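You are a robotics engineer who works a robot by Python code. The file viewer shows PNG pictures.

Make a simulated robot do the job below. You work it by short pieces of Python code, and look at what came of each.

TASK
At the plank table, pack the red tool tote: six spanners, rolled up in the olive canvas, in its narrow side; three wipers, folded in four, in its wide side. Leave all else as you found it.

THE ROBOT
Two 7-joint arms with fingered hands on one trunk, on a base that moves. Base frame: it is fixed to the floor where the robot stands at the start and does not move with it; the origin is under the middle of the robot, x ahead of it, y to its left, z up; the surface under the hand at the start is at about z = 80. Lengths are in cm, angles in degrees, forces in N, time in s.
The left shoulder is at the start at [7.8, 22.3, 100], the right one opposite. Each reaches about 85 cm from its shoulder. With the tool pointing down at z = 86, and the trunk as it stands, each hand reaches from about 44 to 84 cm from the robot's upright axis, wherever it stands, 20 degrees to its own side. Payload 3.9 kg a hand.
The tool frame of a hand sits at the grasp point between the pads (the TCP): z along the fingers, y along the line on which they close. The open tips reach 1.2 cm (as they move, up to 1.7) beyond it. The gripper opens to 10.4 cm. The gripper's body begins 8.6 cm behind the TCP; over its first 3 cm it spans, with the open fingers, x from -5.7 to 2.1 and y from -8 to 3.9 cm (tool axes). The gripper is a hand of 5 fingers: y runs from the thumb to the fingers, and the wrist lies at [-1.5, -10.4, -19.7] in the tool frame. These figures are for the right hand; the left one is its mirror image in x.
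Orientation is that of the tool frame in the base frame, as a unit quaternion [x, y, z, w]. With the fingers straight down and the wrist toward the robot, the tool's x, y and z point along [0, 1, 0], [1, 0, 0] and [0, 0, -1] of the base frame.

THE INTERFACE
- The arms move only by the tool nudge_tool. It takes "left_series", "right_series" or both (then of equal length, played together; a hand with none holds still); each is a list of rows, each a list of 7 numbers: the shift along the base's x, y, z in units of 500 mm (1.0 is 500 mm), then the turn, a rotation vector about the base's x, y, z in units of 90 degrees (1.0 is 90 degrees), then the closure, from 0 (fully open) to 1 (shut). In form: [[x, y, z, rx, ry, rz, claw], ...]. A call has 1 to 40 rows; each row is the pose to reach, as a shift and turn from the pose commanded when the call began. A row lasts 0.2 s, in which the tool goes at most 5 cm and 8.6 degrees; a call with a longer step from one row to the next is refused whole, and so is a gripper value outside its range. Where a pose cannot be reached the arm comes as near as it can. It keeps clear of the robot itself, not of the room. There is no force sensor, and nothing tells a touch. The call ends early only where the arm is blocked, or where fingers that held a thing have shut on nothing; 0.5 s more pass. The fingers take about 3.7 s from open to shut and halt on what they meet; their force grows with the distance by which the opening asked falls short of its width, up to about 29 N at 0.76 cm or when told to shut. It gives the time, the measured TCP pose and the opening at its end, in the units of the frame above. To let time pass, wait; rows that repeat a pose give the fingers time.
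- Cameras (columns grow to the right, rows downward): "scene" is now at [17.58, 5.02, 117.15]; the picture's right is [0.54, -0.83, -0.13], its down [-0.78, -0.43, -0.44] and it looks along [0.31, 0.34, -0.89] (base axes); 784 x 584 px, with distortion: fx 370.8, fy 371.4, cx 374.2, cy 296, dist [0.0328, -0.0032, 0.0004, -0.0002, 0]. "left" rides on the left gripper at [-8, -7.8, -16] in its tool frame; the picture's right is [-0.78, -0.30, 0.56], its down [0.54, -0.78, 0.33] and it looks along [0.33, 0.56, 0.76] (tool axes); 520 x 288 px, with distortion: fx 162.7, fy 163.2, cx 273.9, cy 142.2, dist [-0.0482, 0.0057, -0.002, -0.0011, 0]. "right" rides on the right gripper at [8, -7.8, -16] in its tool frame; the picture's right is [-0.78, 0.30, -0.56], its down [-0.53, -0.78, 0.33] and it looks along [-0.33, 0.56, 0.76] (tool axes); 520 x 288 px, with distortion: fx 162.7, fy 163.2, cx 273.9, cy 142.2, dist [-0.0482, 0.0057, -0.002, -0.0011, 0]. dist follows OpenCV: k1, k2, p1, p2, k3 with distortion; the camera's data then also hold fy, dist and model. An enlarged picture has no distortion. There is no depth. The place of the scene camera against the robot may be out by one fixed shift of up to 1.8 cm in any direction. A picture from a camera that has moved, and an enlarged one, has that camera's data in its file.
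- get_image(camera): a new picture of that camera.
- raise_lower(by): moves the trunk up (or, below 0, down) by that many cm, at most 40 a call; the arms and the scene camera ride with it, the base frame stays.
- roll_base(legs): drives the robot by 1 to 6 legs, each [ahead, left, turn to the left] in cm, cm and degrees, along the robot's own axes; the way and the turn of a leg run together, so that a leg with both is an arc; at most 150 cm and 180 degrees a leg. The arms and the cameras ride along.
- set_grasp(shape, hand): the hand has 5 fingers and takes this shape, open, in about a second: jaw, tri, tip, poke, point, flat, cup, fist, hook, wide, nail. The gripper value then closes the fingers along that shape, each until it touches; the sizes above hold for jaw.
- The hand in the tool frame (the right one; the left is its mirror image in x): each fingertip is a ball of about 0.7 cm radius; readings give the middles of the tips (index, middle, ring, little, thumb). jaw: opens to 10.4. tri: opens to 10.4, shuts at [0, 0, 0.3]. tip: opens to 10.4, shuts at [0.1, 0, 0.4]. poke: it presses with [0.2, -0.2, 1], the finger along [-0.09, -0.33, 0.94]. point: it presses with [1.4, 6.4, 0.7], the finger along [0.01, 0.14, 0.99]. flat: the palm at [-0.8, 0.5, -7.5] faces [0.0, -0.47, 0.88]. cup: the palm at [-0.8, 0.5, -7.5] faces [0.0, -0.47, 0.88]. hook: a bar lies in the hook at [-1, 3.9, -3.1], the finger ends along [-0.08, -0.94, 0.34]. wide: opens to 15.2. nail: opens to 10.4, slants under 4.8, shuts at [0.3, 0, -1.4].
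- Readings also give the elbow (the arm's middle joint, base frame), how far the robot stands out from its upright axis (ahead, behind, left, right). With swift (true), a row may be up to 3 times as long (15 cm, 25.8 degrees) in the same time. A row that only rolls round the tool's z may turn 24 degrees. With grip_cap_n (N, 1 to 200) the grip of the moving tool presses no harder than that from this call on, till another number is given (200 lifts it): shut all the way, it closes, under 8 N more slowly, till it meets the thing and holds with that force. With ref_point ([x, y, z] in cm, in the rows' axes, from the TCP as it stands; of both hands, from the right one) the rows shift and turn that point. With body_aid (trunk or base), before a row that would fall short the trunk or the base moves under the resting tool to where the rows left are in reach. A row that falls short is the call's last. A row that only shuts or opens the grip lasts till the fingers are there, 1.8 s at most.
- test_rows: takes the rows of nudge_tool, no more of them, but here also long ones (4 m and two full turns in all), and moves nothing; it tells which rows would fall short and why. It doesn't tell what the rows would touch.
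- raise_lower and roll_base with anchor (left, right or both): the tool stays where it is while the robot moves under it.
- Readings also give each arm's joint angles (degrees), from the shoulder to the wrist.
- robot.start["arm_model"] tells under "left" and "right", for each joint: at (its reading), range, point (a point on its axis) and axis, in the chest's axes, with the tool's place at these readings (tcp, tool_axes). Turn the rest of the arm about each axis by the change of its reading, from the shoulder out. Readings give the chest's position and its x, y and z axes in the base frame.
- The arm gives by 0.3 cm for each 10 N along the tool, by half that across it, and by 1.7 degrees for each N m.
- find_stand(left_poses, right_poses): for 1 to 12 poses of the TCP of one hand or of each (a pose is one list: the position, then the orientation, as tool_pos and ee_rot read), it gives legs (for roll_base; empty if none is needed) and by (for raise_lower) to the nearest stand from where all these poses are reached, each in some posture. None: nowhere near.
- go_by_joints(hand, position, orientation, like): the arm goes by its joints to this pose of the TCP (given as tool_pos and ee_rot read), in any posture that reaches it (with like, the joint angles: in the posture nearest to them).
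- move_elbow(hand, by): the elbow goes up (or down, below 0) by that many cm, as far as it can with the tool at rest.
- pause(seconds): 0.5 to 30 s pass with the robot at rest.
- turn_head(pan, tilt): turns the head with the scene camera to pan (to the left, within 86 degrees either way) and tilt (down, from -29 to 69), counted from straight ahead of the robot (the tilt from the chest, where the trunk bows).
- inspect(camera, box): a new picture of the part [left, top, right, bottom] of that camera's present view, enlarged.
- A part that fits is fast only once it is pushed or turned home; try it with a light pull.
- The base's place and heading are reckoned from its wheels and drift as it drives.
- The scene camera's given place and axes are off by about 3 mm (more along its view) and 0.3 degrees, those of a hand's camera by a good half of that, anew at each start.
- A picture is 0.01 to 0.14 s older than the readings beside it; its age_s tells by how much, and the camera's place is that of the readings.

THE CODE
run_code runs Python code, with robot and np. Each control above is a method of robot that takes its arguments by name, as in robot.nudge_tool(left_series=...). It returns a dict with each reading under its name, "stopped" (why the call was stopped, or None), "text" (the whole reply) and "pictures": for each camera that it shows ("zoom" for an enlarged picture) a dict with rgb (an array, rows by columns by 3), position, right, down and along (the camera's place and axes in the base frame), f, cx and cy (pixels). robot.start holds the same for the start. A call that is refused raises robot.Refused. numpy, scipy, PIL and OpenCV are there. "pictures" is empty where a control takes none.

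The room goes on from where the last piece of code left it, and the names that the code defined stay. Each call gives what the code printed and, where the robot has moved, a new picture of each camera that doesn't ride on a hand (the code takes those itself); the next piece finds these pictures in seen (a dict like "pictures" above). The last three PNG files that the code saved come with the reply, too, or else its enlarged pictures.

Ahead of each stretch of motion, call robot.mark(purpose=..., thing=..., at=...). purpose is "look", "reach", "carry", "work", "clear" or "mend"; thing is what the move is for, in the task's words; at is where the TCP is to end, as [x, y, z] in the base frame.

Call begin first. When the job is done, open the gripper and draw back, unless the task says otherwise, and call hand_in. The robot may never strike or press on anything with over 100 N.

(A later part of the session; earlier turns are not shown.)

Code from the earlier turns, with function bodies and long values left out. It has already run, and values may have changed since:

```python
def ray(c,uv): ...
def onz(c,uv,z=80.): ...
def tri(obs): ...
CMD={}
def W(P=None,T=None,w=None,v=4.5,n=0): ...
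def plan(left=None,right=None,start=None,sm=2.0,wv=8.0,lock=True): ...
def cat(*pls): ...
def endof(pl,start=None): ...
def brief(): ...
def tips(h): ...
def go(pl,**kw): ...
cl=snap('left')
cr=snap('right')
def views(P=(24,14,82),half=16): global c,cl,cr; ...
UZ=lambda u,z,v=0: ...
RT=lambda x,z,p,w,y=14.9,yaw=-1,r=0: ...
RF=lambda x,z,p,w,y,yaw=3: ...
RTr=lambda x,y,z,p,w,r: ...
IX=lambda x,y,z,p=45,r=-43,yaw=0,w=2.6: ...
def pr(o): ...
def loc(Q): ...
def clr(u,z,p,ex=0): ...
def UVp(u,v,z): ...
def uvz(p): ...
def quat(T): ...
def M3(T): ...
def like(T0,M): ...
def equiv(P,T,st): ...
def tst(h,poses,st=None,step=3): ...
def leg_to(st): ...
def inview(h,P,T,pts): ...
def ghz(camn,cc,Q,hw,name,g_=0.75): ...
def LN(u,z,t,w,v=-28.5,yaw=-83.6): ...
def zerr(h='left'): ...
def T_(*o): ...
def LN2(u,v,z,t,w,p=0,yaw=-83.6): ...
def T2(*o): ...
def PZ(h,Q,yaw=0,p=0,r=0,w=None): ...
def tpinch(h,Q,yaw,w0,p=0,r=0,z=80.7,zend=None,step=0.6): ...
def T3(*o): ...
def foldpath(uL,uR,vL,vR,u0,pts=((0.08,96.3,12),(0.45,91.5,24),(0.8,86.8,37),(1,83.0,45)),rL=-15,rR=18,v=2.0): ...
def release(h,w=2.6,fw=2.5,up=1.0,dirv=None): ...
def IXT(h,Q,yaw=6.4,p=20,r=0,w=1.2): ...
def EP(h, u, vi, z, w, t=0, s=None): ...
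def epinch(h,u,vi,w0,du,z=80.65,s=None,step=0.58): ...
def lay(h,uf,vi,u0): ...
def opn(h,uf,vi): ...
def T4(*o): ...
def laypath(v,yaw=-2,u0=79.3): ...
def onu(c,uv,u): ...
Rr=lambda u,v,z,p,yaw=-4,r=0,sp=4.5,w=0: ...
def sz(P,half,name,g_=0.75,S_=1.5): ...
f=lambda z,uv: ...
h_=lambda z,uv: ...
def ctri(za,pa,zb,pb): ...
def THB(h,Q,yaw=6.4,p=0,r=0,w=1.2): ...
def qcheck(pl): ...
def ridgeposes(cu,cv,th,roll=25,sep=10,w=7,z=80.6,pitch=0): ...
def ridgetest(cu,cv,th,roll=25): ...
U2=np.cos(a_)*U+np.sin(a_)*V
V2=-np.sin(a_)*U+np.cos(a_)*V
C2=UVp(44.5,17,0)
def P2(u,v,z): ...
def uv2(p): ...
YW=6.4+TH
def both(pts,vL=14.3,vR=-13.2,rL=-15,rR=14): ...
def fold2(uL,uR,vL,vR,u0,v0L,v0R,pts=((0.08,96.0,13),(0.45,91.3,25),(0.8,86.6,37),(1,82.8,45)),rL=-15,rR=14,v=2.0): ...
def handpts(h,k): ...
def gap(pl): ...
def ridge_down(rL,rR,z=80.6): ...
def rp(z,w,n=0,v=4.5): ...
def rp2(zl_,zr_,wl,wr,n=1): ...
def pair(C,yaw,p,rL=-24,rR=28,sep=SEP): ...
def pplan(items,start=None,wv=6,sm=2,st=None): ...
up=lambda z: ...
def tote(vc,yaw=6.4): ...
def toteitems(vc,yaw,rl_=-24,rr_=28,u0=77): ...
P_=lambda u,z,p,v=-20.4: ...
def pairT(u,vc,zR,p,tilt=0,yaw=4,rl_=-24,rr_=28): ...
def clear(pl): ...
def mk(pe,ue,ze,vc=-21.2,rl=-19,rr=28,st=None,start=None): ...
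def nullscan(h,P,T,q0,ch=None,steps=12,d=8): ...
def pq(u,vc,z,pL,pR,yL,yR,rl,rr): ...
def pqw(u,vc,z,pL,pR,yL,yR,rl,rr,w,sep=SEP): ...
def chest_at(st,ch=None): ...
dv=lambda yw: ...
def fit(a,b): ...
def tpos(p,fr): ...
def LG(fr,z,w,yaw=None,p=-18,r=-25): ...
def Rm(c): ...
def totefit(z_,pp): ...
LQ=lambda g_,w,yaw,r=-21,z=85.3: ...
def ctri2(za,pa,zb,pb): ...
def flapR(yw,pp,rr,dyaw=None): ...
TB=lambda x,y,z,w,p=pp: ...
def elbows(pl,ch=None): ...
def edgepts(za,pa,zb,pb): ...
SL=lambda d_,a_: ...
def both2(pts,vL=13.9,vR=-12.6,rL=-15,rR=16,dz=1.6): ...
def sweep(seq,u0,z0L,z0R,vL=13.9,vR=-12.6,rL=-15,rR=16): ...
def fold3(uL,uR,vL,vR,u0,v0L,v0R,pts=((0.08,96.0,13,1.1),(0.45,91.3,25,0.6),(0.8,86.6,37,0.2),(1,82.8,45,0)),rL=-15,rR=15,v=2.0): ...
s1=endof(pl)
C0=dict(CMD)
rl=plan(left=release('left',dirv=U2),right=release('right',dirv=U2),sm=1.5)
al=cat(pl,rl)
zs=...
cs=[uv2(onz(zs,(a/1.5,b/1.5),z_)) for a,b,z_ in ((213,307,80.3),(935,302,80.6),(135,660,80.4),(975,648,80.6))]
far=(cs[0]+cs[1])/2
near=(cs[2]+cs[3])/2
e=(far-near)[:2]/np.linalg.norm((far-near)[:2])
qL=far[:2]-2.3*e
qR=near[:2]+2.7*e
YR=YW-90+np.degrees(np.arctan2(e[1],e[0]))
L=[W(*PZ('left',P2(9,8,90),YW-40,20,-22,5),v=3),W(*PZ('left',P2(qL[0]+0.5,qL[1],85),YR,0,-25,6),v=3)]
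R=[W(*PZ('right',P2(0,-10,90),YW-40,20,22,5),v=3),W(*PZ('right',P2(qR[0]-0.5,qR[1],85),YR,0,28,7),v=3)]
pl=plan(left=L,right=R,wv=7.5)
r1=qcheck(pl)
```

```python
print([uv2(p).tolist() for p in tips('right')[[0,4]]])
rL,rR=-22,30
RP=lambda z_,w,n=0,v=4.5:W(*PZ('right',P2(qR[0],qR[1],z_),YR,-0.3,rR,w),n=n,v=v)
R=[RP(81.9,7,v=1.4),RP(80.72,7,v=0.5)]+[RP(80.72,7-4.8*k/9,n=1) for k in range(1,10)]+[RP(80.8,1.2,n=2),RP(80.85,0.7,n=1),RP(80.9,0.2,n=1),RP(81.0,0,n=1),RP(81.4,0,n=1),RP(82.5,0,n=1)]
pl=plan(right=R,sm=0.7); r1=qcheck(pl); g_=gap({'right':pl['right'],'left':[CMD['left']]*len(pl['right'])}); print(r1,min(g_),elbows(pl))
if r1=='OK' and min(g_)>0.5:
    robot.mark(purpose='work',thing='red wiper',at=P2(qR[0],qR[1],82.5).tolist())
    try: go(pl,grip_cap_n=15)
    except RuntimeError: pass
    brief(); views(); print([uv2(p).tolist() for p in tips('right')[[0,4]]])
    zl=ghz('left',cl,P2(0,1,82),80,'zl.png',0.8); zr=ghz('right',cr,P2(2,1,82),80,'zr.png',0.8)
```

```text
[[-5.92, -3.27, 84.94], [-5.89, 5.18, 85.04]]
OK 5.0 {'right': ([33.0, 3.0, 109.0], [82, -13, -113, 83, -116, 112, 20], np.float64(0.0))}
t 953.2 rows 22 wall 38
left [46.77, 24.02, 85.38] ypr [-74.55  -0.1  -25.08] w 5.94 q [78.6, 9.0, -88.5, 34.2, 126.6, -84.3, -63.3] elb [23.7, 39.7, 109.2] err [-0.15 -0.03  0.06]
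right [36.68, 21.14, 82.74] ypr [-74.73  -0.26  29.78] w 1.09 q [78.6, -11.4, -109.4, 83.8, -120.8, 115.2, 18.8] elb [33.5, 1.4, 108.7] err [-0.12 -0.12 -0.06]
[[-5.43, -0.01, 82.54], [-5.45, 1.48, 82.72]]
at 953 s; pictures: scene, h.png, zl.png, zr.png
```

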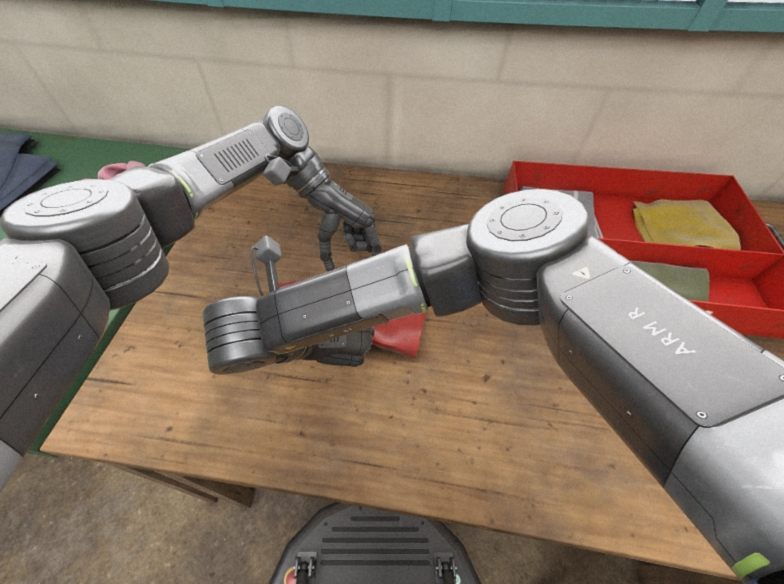

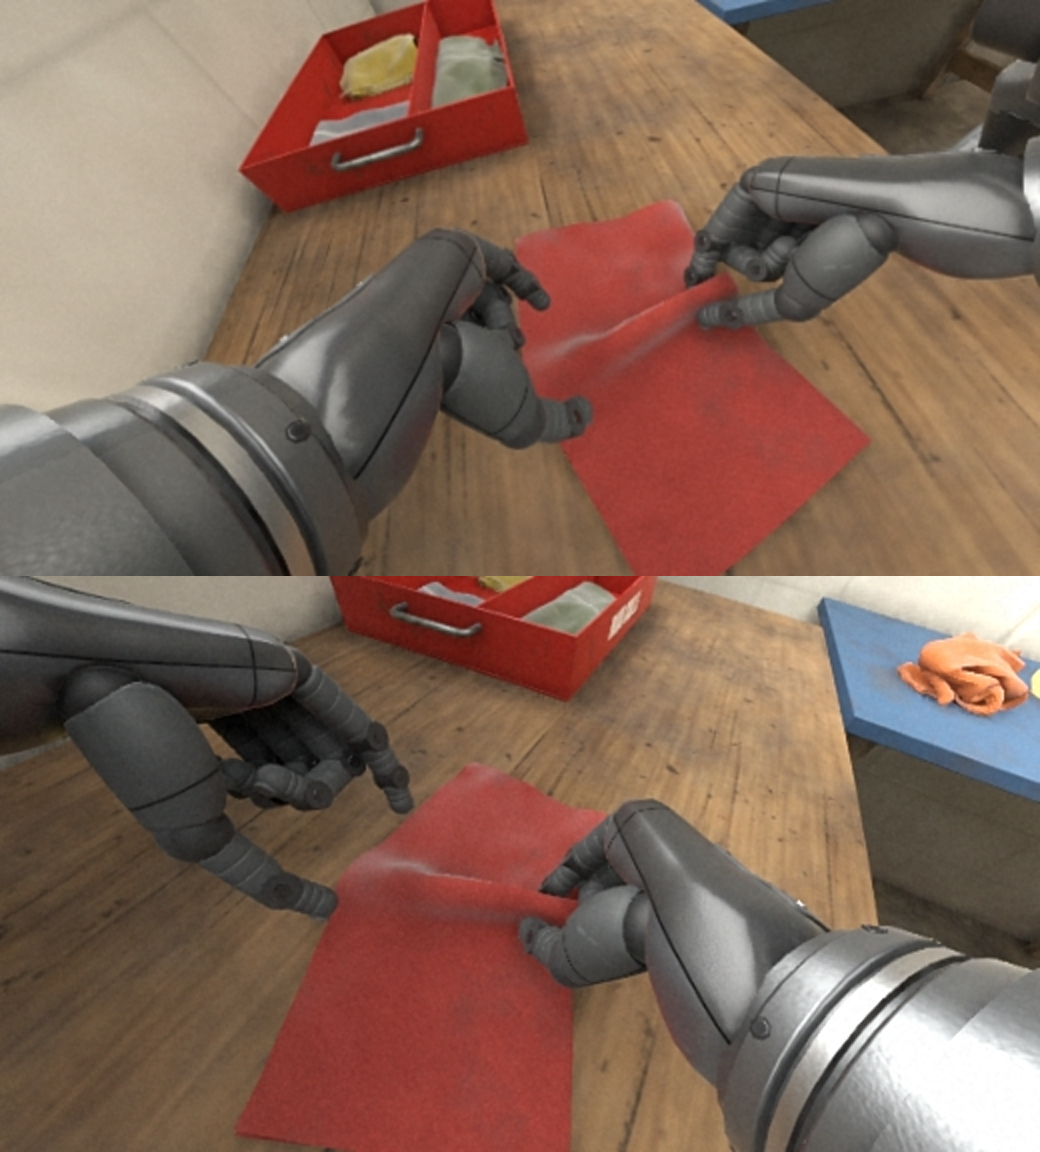

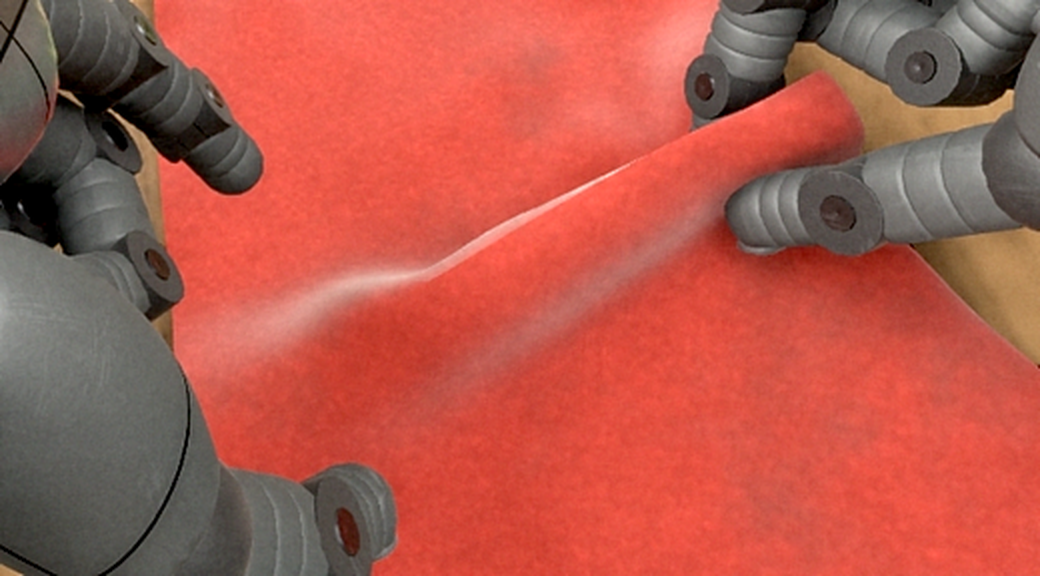

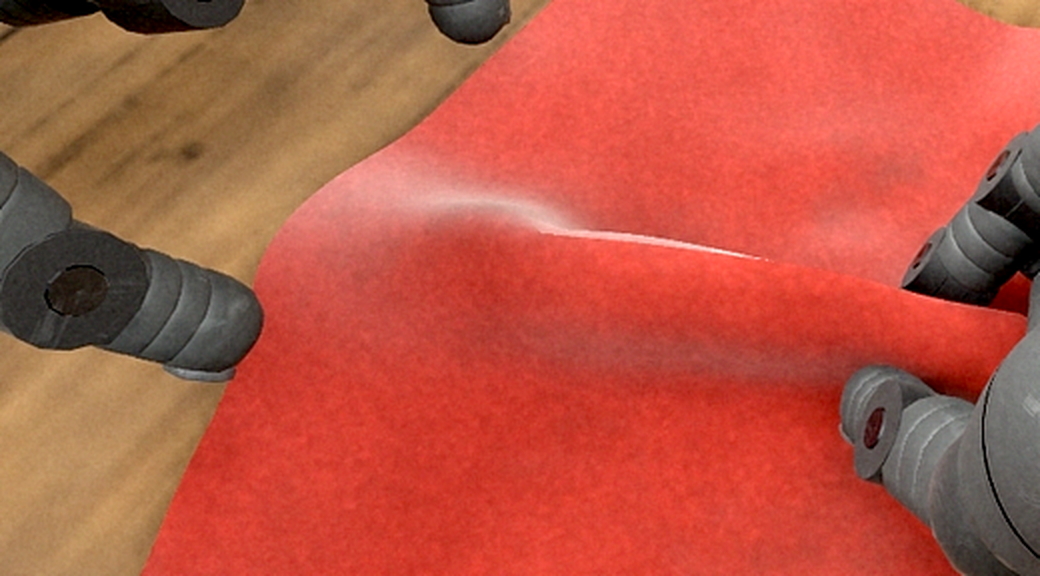

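```python
CMD['right'][2]=0
R=[W(*PZ('right',P2(qR[0]+0.3,qR[1],85.6),YR+1,-0.3,28,0),v=1.2)]
pl=plan(right=R,sm=1); r1=qcheck(pl); print(r1)
if r1=='OK':
    go(pl); views(); print([uv2(p).tolist() for p in tips('right')[[0,4]]],[uv2(p).tolist() for p in tips('left')[[0,4]]])
    zl=ghz('left',cl,P2(1,1,83),80,'zl.png',0.8); zr=ghz('right',cr,P2(2,1,83),80,'zr.png',0.8)
```

```text
OK
t 954.5 rows 4 wall 8
[[-5.06, 0.04, 85.72], [-5.11, 1.52, 85.9]] [[4.68, -2.7, 85.07], [4.9, 4.58, 85.11]]
at 955 s; pictures: scene, h.png, zl.png, zr.png
```

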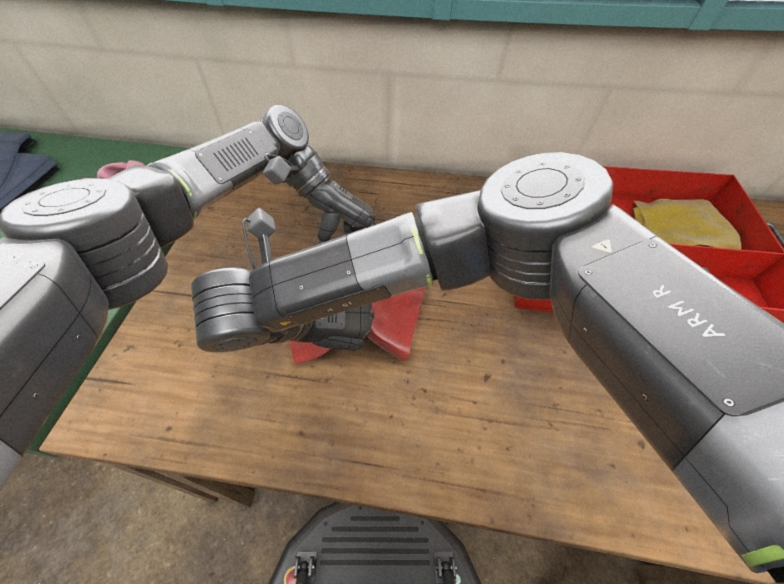

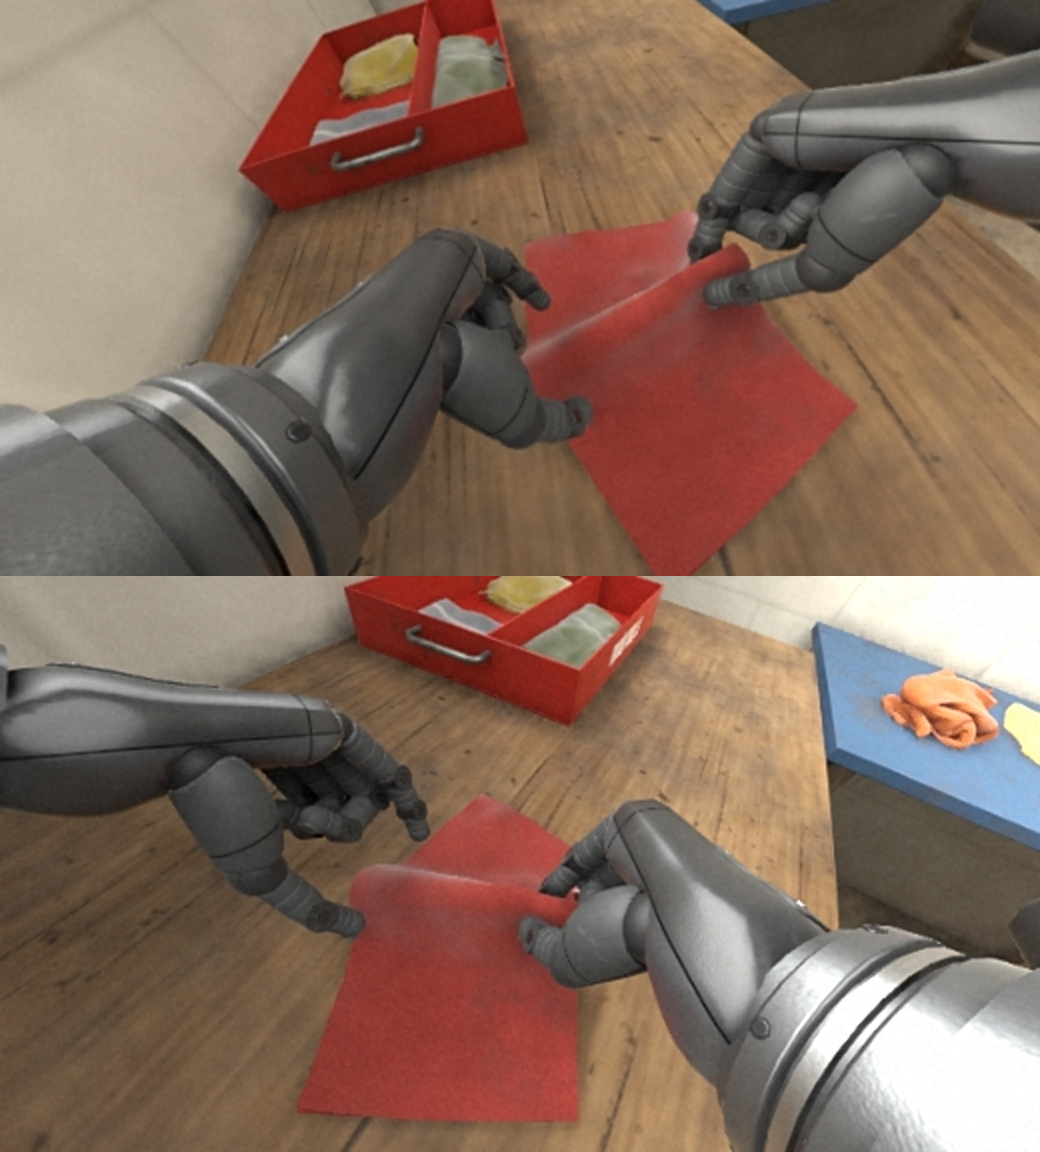

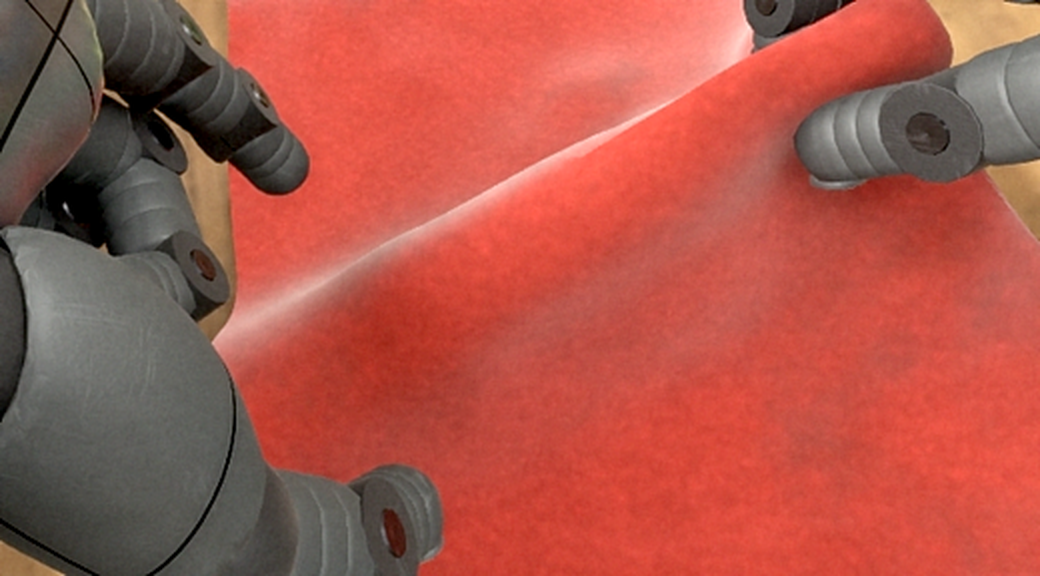

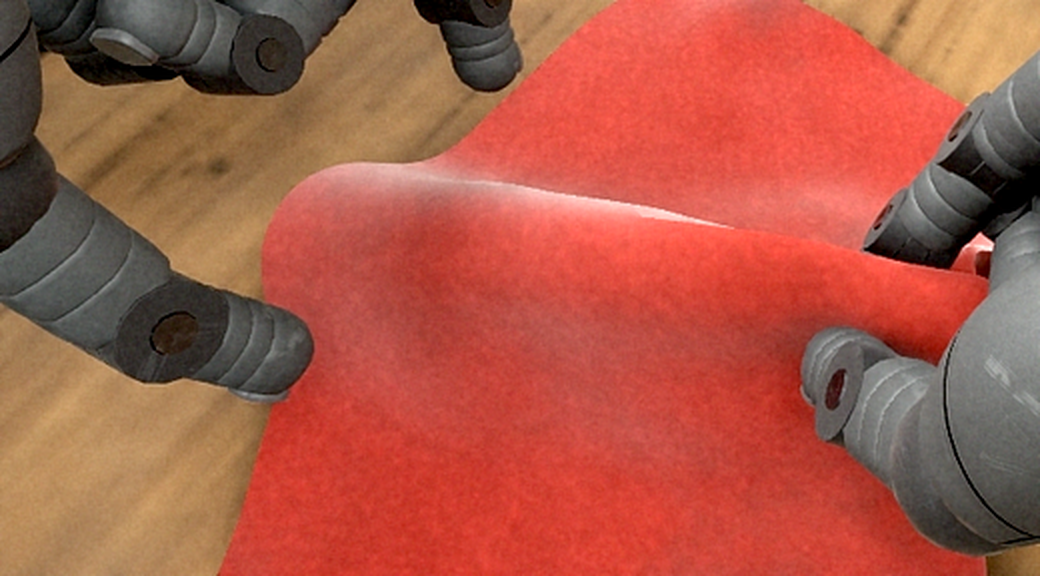

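```python
def onu2(cc,uv,u):
    dr=ray(cc,np.array([uv],float))[0]; o=np.array(cc['position'],float); return o+dr*((u-(o-C2)@U2)/(dr@U2))
for u_ in(5.5,6.3,7):
    print(u_,[uv2(onu2(zr,np.array(p)/2,u_))[1:].tolist() for p in((520,85),(440,155),(390,163),(340,163),(290,190),(263,260),(270,420),(235,520))])
print(uv2(tri([h_(zl,(213,345)),h_(zr,(300,180))])[0]),tri([h_(zl,(213,345)),h_(zr,(300,180))])[1])
print(uv2(tri([h_(zl,(236,310)),h_(zr,(440,155))])[0]),tri([h_(zl,(236,310)),h_(zr,(440,155))])[1])
print('corners',uv2(tri([(cl,(526/2,243/2)),(cr,(484/2,(794-576)/2))])[0]),uv2(onz(cr,np.array((299/2,(1111-576)/2)),80.3)),uv2(tri([(cl,(858/2,405/2)),(cr,(578/2,(1120-576)/2))])[0]))
print(uv2(np.array(cl['position'])),uv2(np.array(cr['position'])))
for nm,cc,pp_ in(('l',zl,[(300,290),(400,240),(560,155)]),('r',zr,[(420,172),(520,187),(660,212)])):
    for p in pp_:
        dr=ray(cc,np.array([p],float)/2)[0]; o=np.array(cc['position'],float); print(nm,p,uv2(o+dr*((0.3-(o-C2)@V2)/(dr@V2))))
```

```text
5.5 [[-4.43, 81.78], [-1.17, 83.09], [0.11, 84.62], [1.12, 86.07], [2.25, 86.8], [3.41, 86.14], [5.27, 82.62], [7.01, 81.5]]
6.3 [[-5.38, 80.2], [-1.9, 81.61], [-0.51, 83.24], [0.56, 84.79], [1.77, 85.58], [3.01, 84.87], [5.01, 81.09], [6.87, 79.89]]
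7 [[-6.22, 78.81], [-2.53, 80.3], [-1.06, 82.03], [0.07, 83.68], [1.36, 84.51], [2.67, 83.76], [4.78, 79.76], [6.76, 78.49]]
[ 7.08  0.78 84.46] [0.264068601093097, 0.26406860109310765]
[ 6.89 -2.18 80.43] [0.26147873596377197, 0.2614787359637716]
corners [  4.11 -12.11  80.25] [ 3.97 14.12 80.3 ] [-11.19   9.81  80.29]
[  4.54   8.64 103.23] [ -5.69   8.9  103.91]
l (300, 290) [ 5.13  0.3  84.97]
l (400, 240) [ 3.01  0.3  85.44]
l (560, 155) [-0.23  0.3  86.36]
r (420, 172) [ 4.57  0.3  85.09]
r (520, 187) [ 2.2   0.3  85.94]
r (660, 212) [-0.81  0.3  86.88]
at 955 s; pictures: none, as the robot has not moved
```

```python
brief()
views()
z=sz(P2(0,1,83),20,'s.png')
```

```text
left [46.79, 24.03, 85.39] ypr [-74.55  -0.1  -25.08] w 5.94 q [78.7, 9.1, -88.5, 34.5, 126.6, -84.2, -63.1] elb [23.7, 39.8, 109.1] err [-0.13 -0.02  0.07]
right [37.01, 21.28, 85.92] ypr [-73.66  -0.49  27.75] w 1.09 q [84.0, -10.7, -107.7, 86.2, -115.2, 115.6, 16.9] elb [34.3, 1.3, 111.6] err [-0.08 -0.06  0.01]
at 955 s; pictures: h.png, s.png
```

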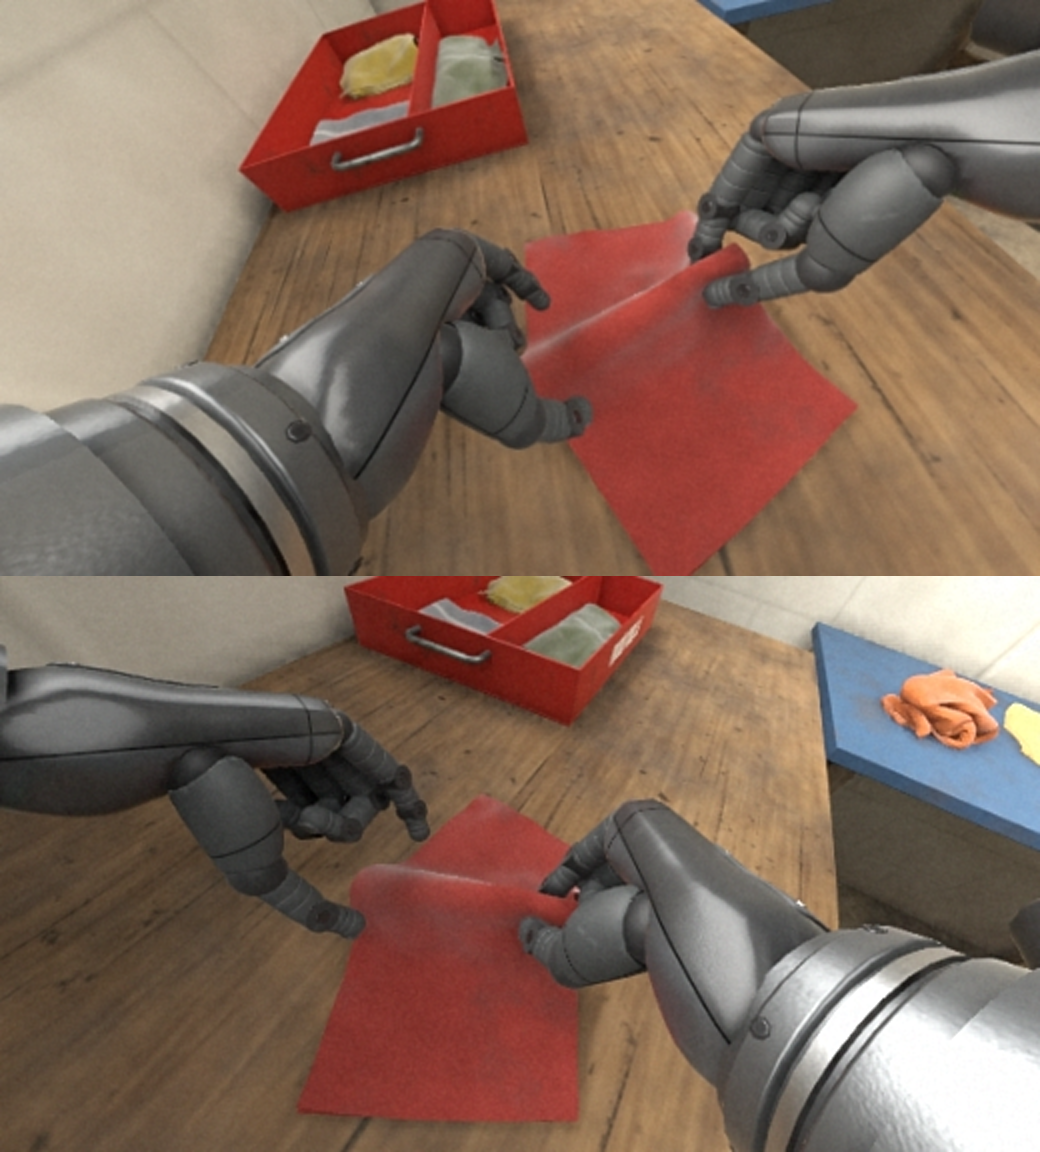

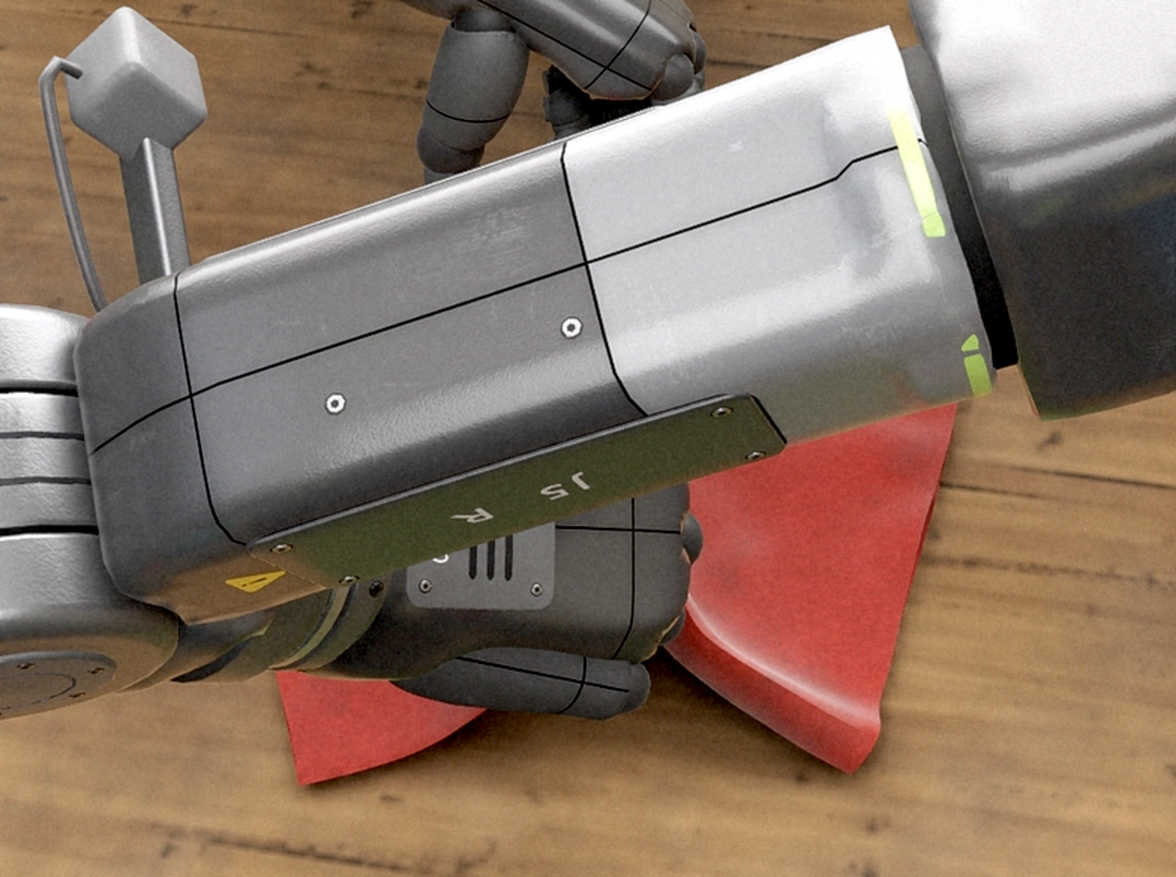

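```python
Q=P2(3.6,1.0,82.5)
robot.mark(purpose='reach',thing='red wiper',at=list(map(float,Q)))
ws=[W(*PZ('left',Q,YR,0,-25,6),v=1.3),W(*PZ('left',Q,YR,0,-25,0))]
pl=plan(left=ws)
pl2={'left':pl['left'],'right':[CMD['right']]*len(pl['left'])}
print(gap(pl2),qcheck(pl),elbows(pl))
go(pl,grip_cap_n=15)
brief()
views()
zl=ghz('left',cl,Q,70,'a.png'); zr=ghz('right',cr,Q,70,'b.png')
```

```text
[4.2, 3.9, 3.6, 3.5, 3.5, 3.5, 3.5, 3.5, 3.5, 3.5, 3.5, 3.5, 3.5, 3.5, 3.5] OK {'left': ([23.0, 40.0, 108.0], [76, 10, -89, 37, 126, -82, -64], np.float64(0.0))}
t 958.8 rows 15 wall 25
left [45.57, 23.85, 82.9] ypr [-74.56  -0.12 -24.95] w 1.03 q [76.0, 11.2, -88.3, 38.6, 125.3, -81.2, -62.8] elb [22.9, 40.7, 107.69] err [-0.07 -0.02  0.08]
right [37.0, 21.26, 85.91] ypr [-73.66  -0.49  27.75] w 1.09 q [84.0, -10.7, -107.7, 86.3, -115.3, 115.6, 16.9] elb [34.3, 1.3, 111.6] err [-0.09 -0.08  0.  ]
at 959 s; pictures: scene, h.png, a.png, b.png
```

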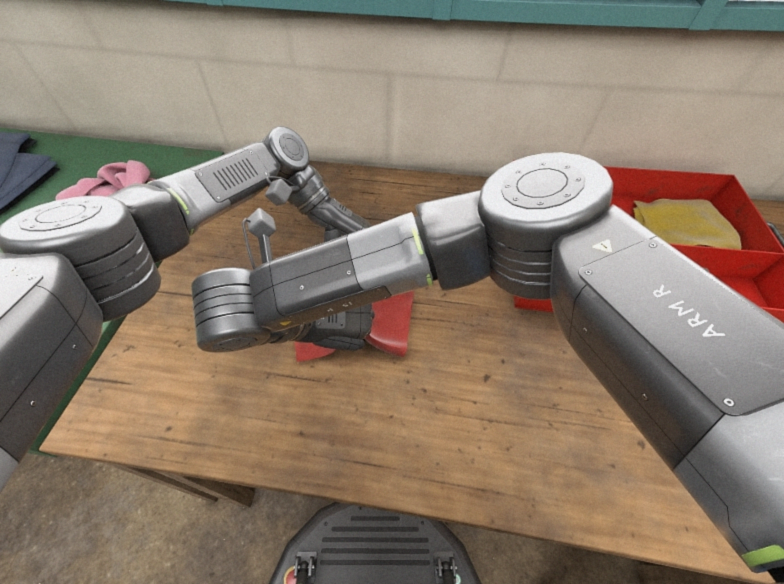

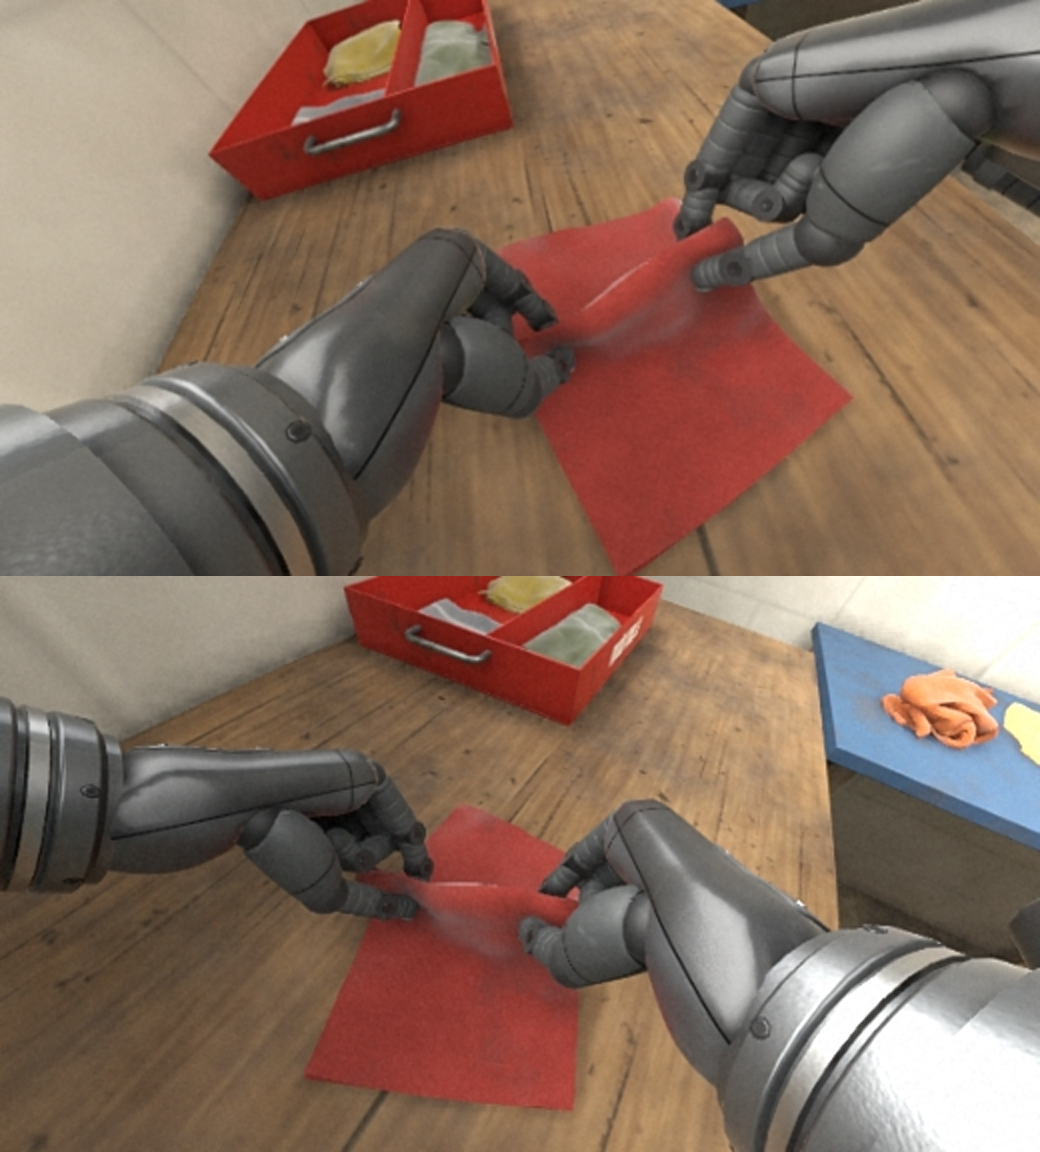

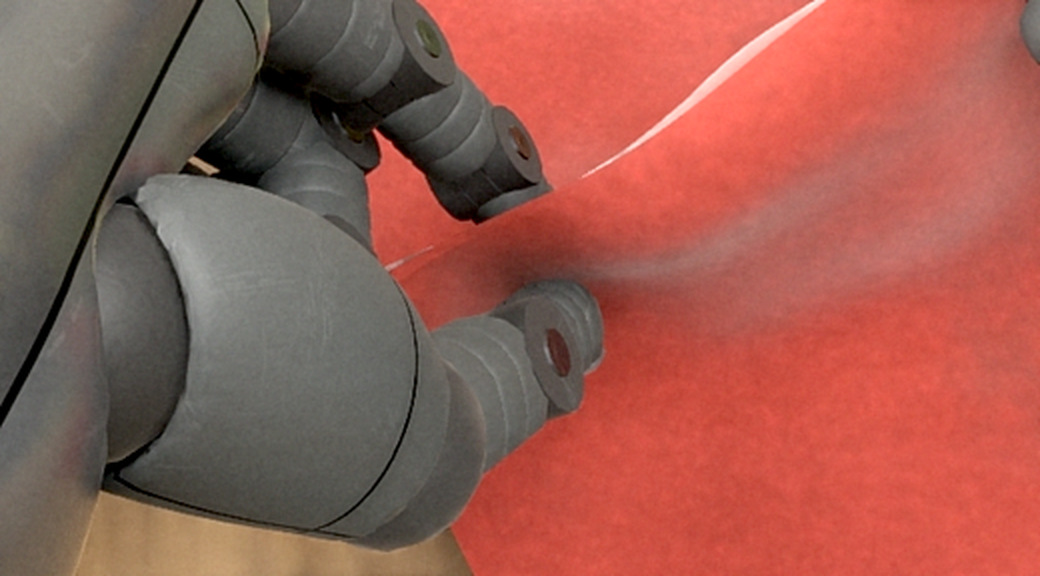

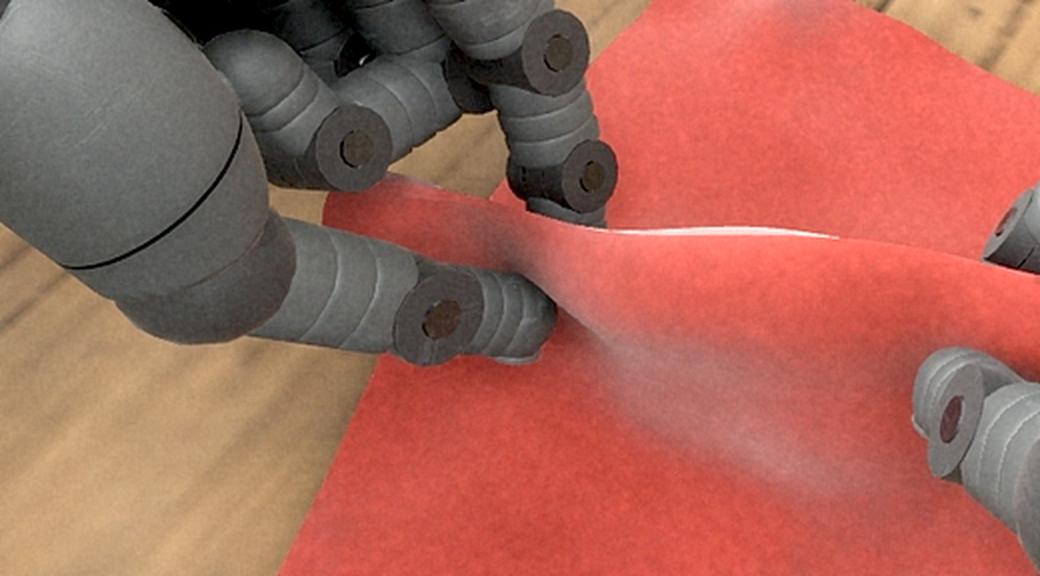

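```python
pp=lambda h: CMD[h][0]+M3(CMD[h][1])@np.array([0,0,0.35])
a,b=pp('left'),pp('right'); print(uv2(a),uv2(b),np.linalg.norm(a-b))
SEP=9.2
Cr=(a+b)/2; Cr[2]=0
print(Cr,uvz(Cr))
its=[(pair(Cr+up(88),YR+3,0,-22,30,SEP),2.0),(pair(Cr+up(95),YR+14,0,-22,30,SEP),2.5),(pair(UVp(50,13,100),-30,-5,-23,29,SEP),3),(pair(UVp(54,9,102),8,-12,sep=SEP),3),(pair(UVp(58,9,105.3),20,-16,sep=SEP),3)]
pl=pplan(its)
print(len(pl['left']),min(gap(pl)),qcheck(pl),elbows(pl),clear(pl))
```

```text
[ 3.6  1.  82.5] [-5.    0.99 85.6 ] 9.142070138110789
[41.38 22.61  0.  ] [43.64 17.86  0.  ]
22 2.6 OK {'left': ([23.0, 41.0, 108.0], [107, 24, -104, 99, 45, -54, 106], np.float64(0.0)), 'right': ([34.0, 2.0, 113.0], [124, 42, -130, 101, -124, 19, -86], np.float64(0.0))} {}
at 959 s; pictures: scene
```

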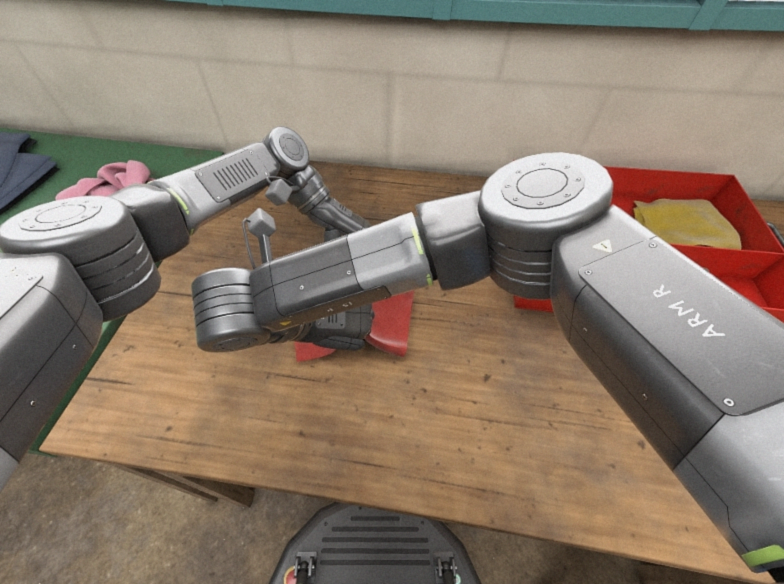

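```python
robot.mark(purpose='carry',thing='red wiper',at=list(map(float,UVp(58,9,105.3))))
go(pl)
brief()
views()
Cm=(pp('left')+pp('right'))/2
z=sz(Cm-up(7),16,'s.png')
```

```text
t 964.6 rows 22 wall 38
left [54.86, 19.75, 105.67] ypr [ 20.   -15.94 -23.8 ] w 0.78 q [110.6, 23.5, -108.0, 99.7, 46.2, -52.5, 108.4] elb [19.3, 46.9, 125.9] err [-0.07 -0.09  0.06]
right [58.14, 10.76, 105.64] ypr [ 19.83 -16.05  28.13] w 1.09 q [118.7, 45.0, -122.0, 101.9, -121.3, 23.4, -93.3] elb [33.8, -30.0, 126.6] err [-0.04 -0.14  0.04]
at 965 s; pictures: scene, h.png, s.png
```

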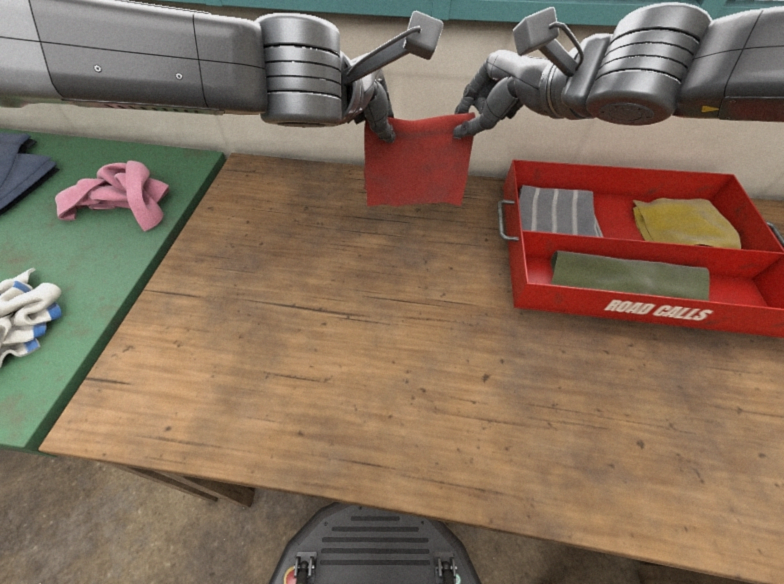

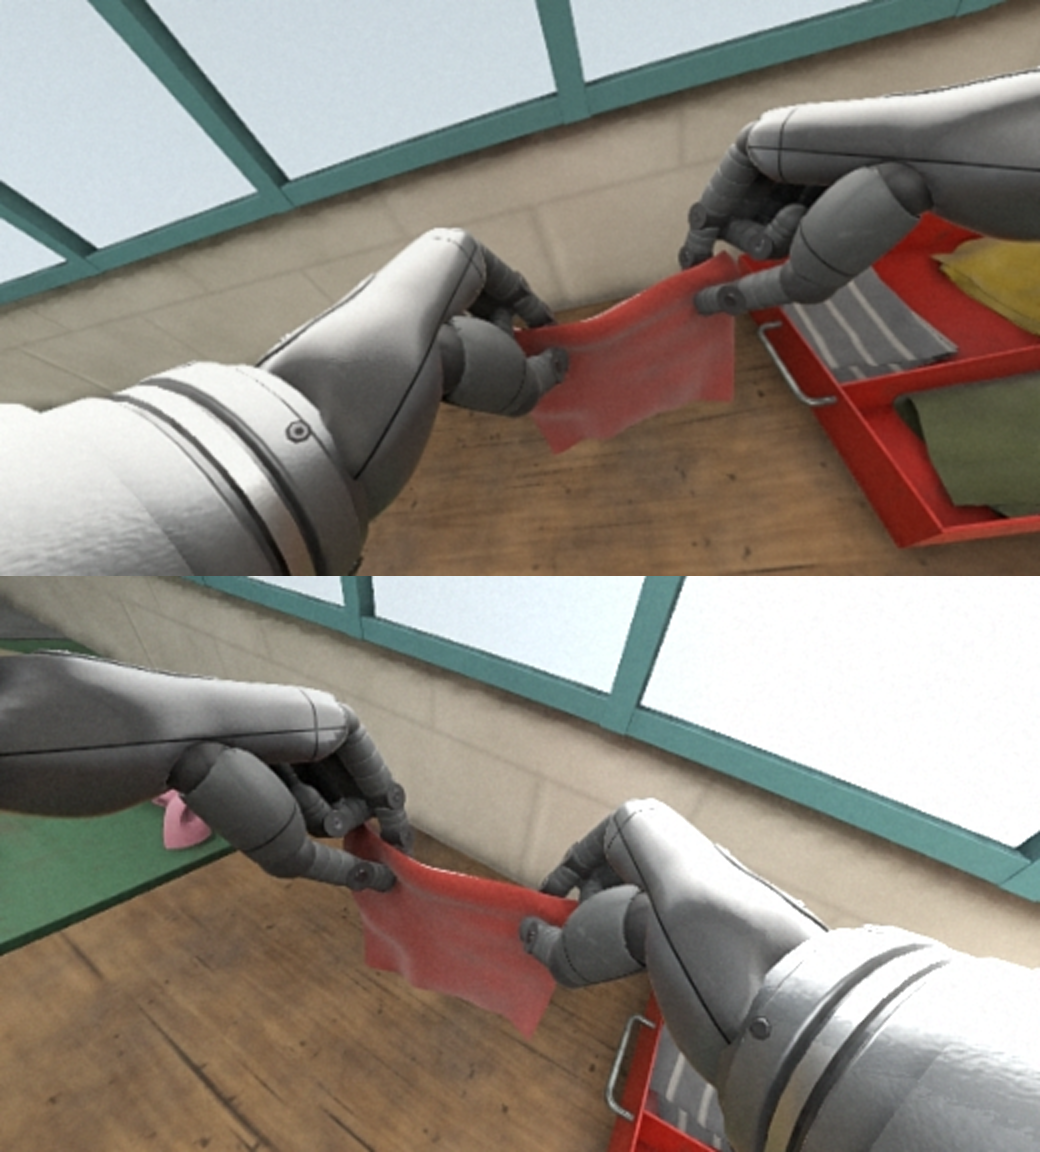

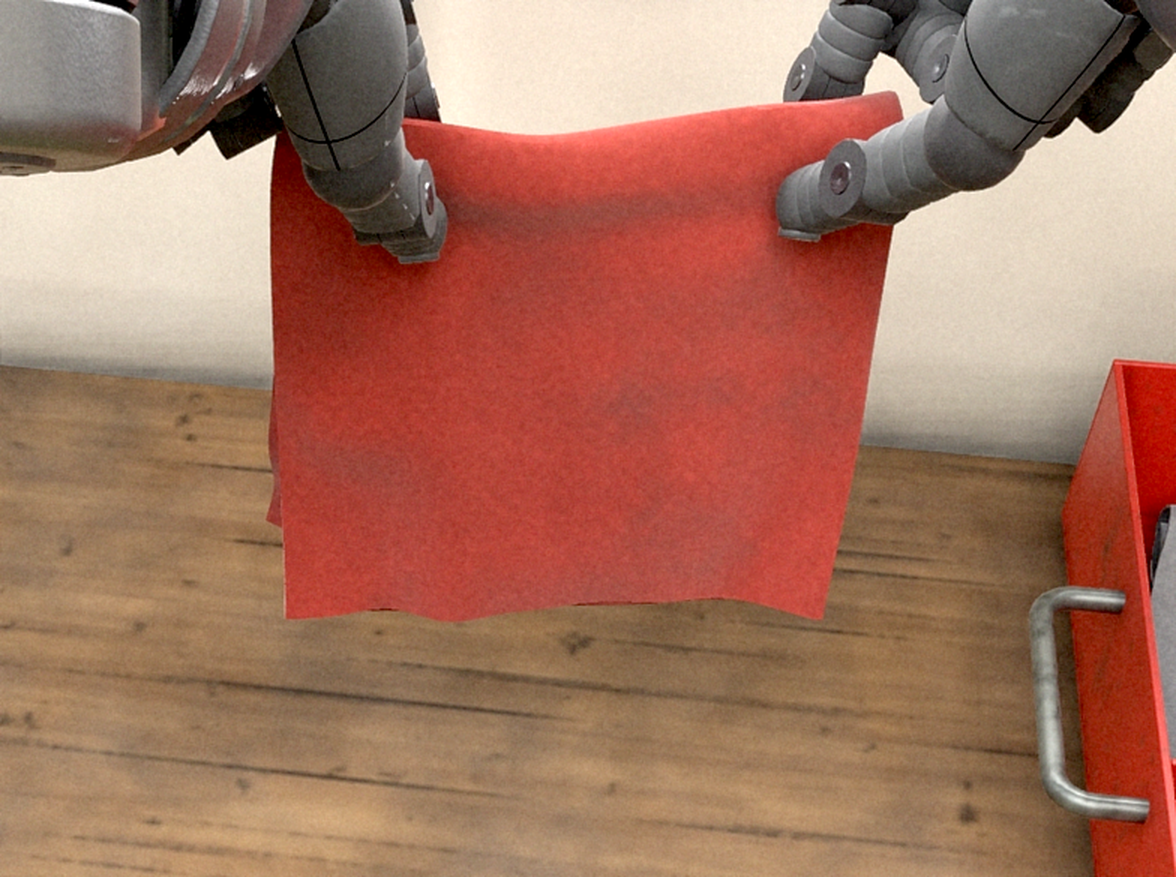

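```python
zl=ghz('left',cl,Cm-up(8),75,'a.png'); zr=ghz('right',cr,Cm-up(8),75,'b.png'); z=sz(Cm-up(7),16,'s.png')
print(uvz(pp('left')),uvz(pp('right')))
```

```text
[ 56.92  13.47 105.3 ] [ 59.08   4.53 105.3 ]
at 965 s; pictures: a.png, b.png, s.png
```

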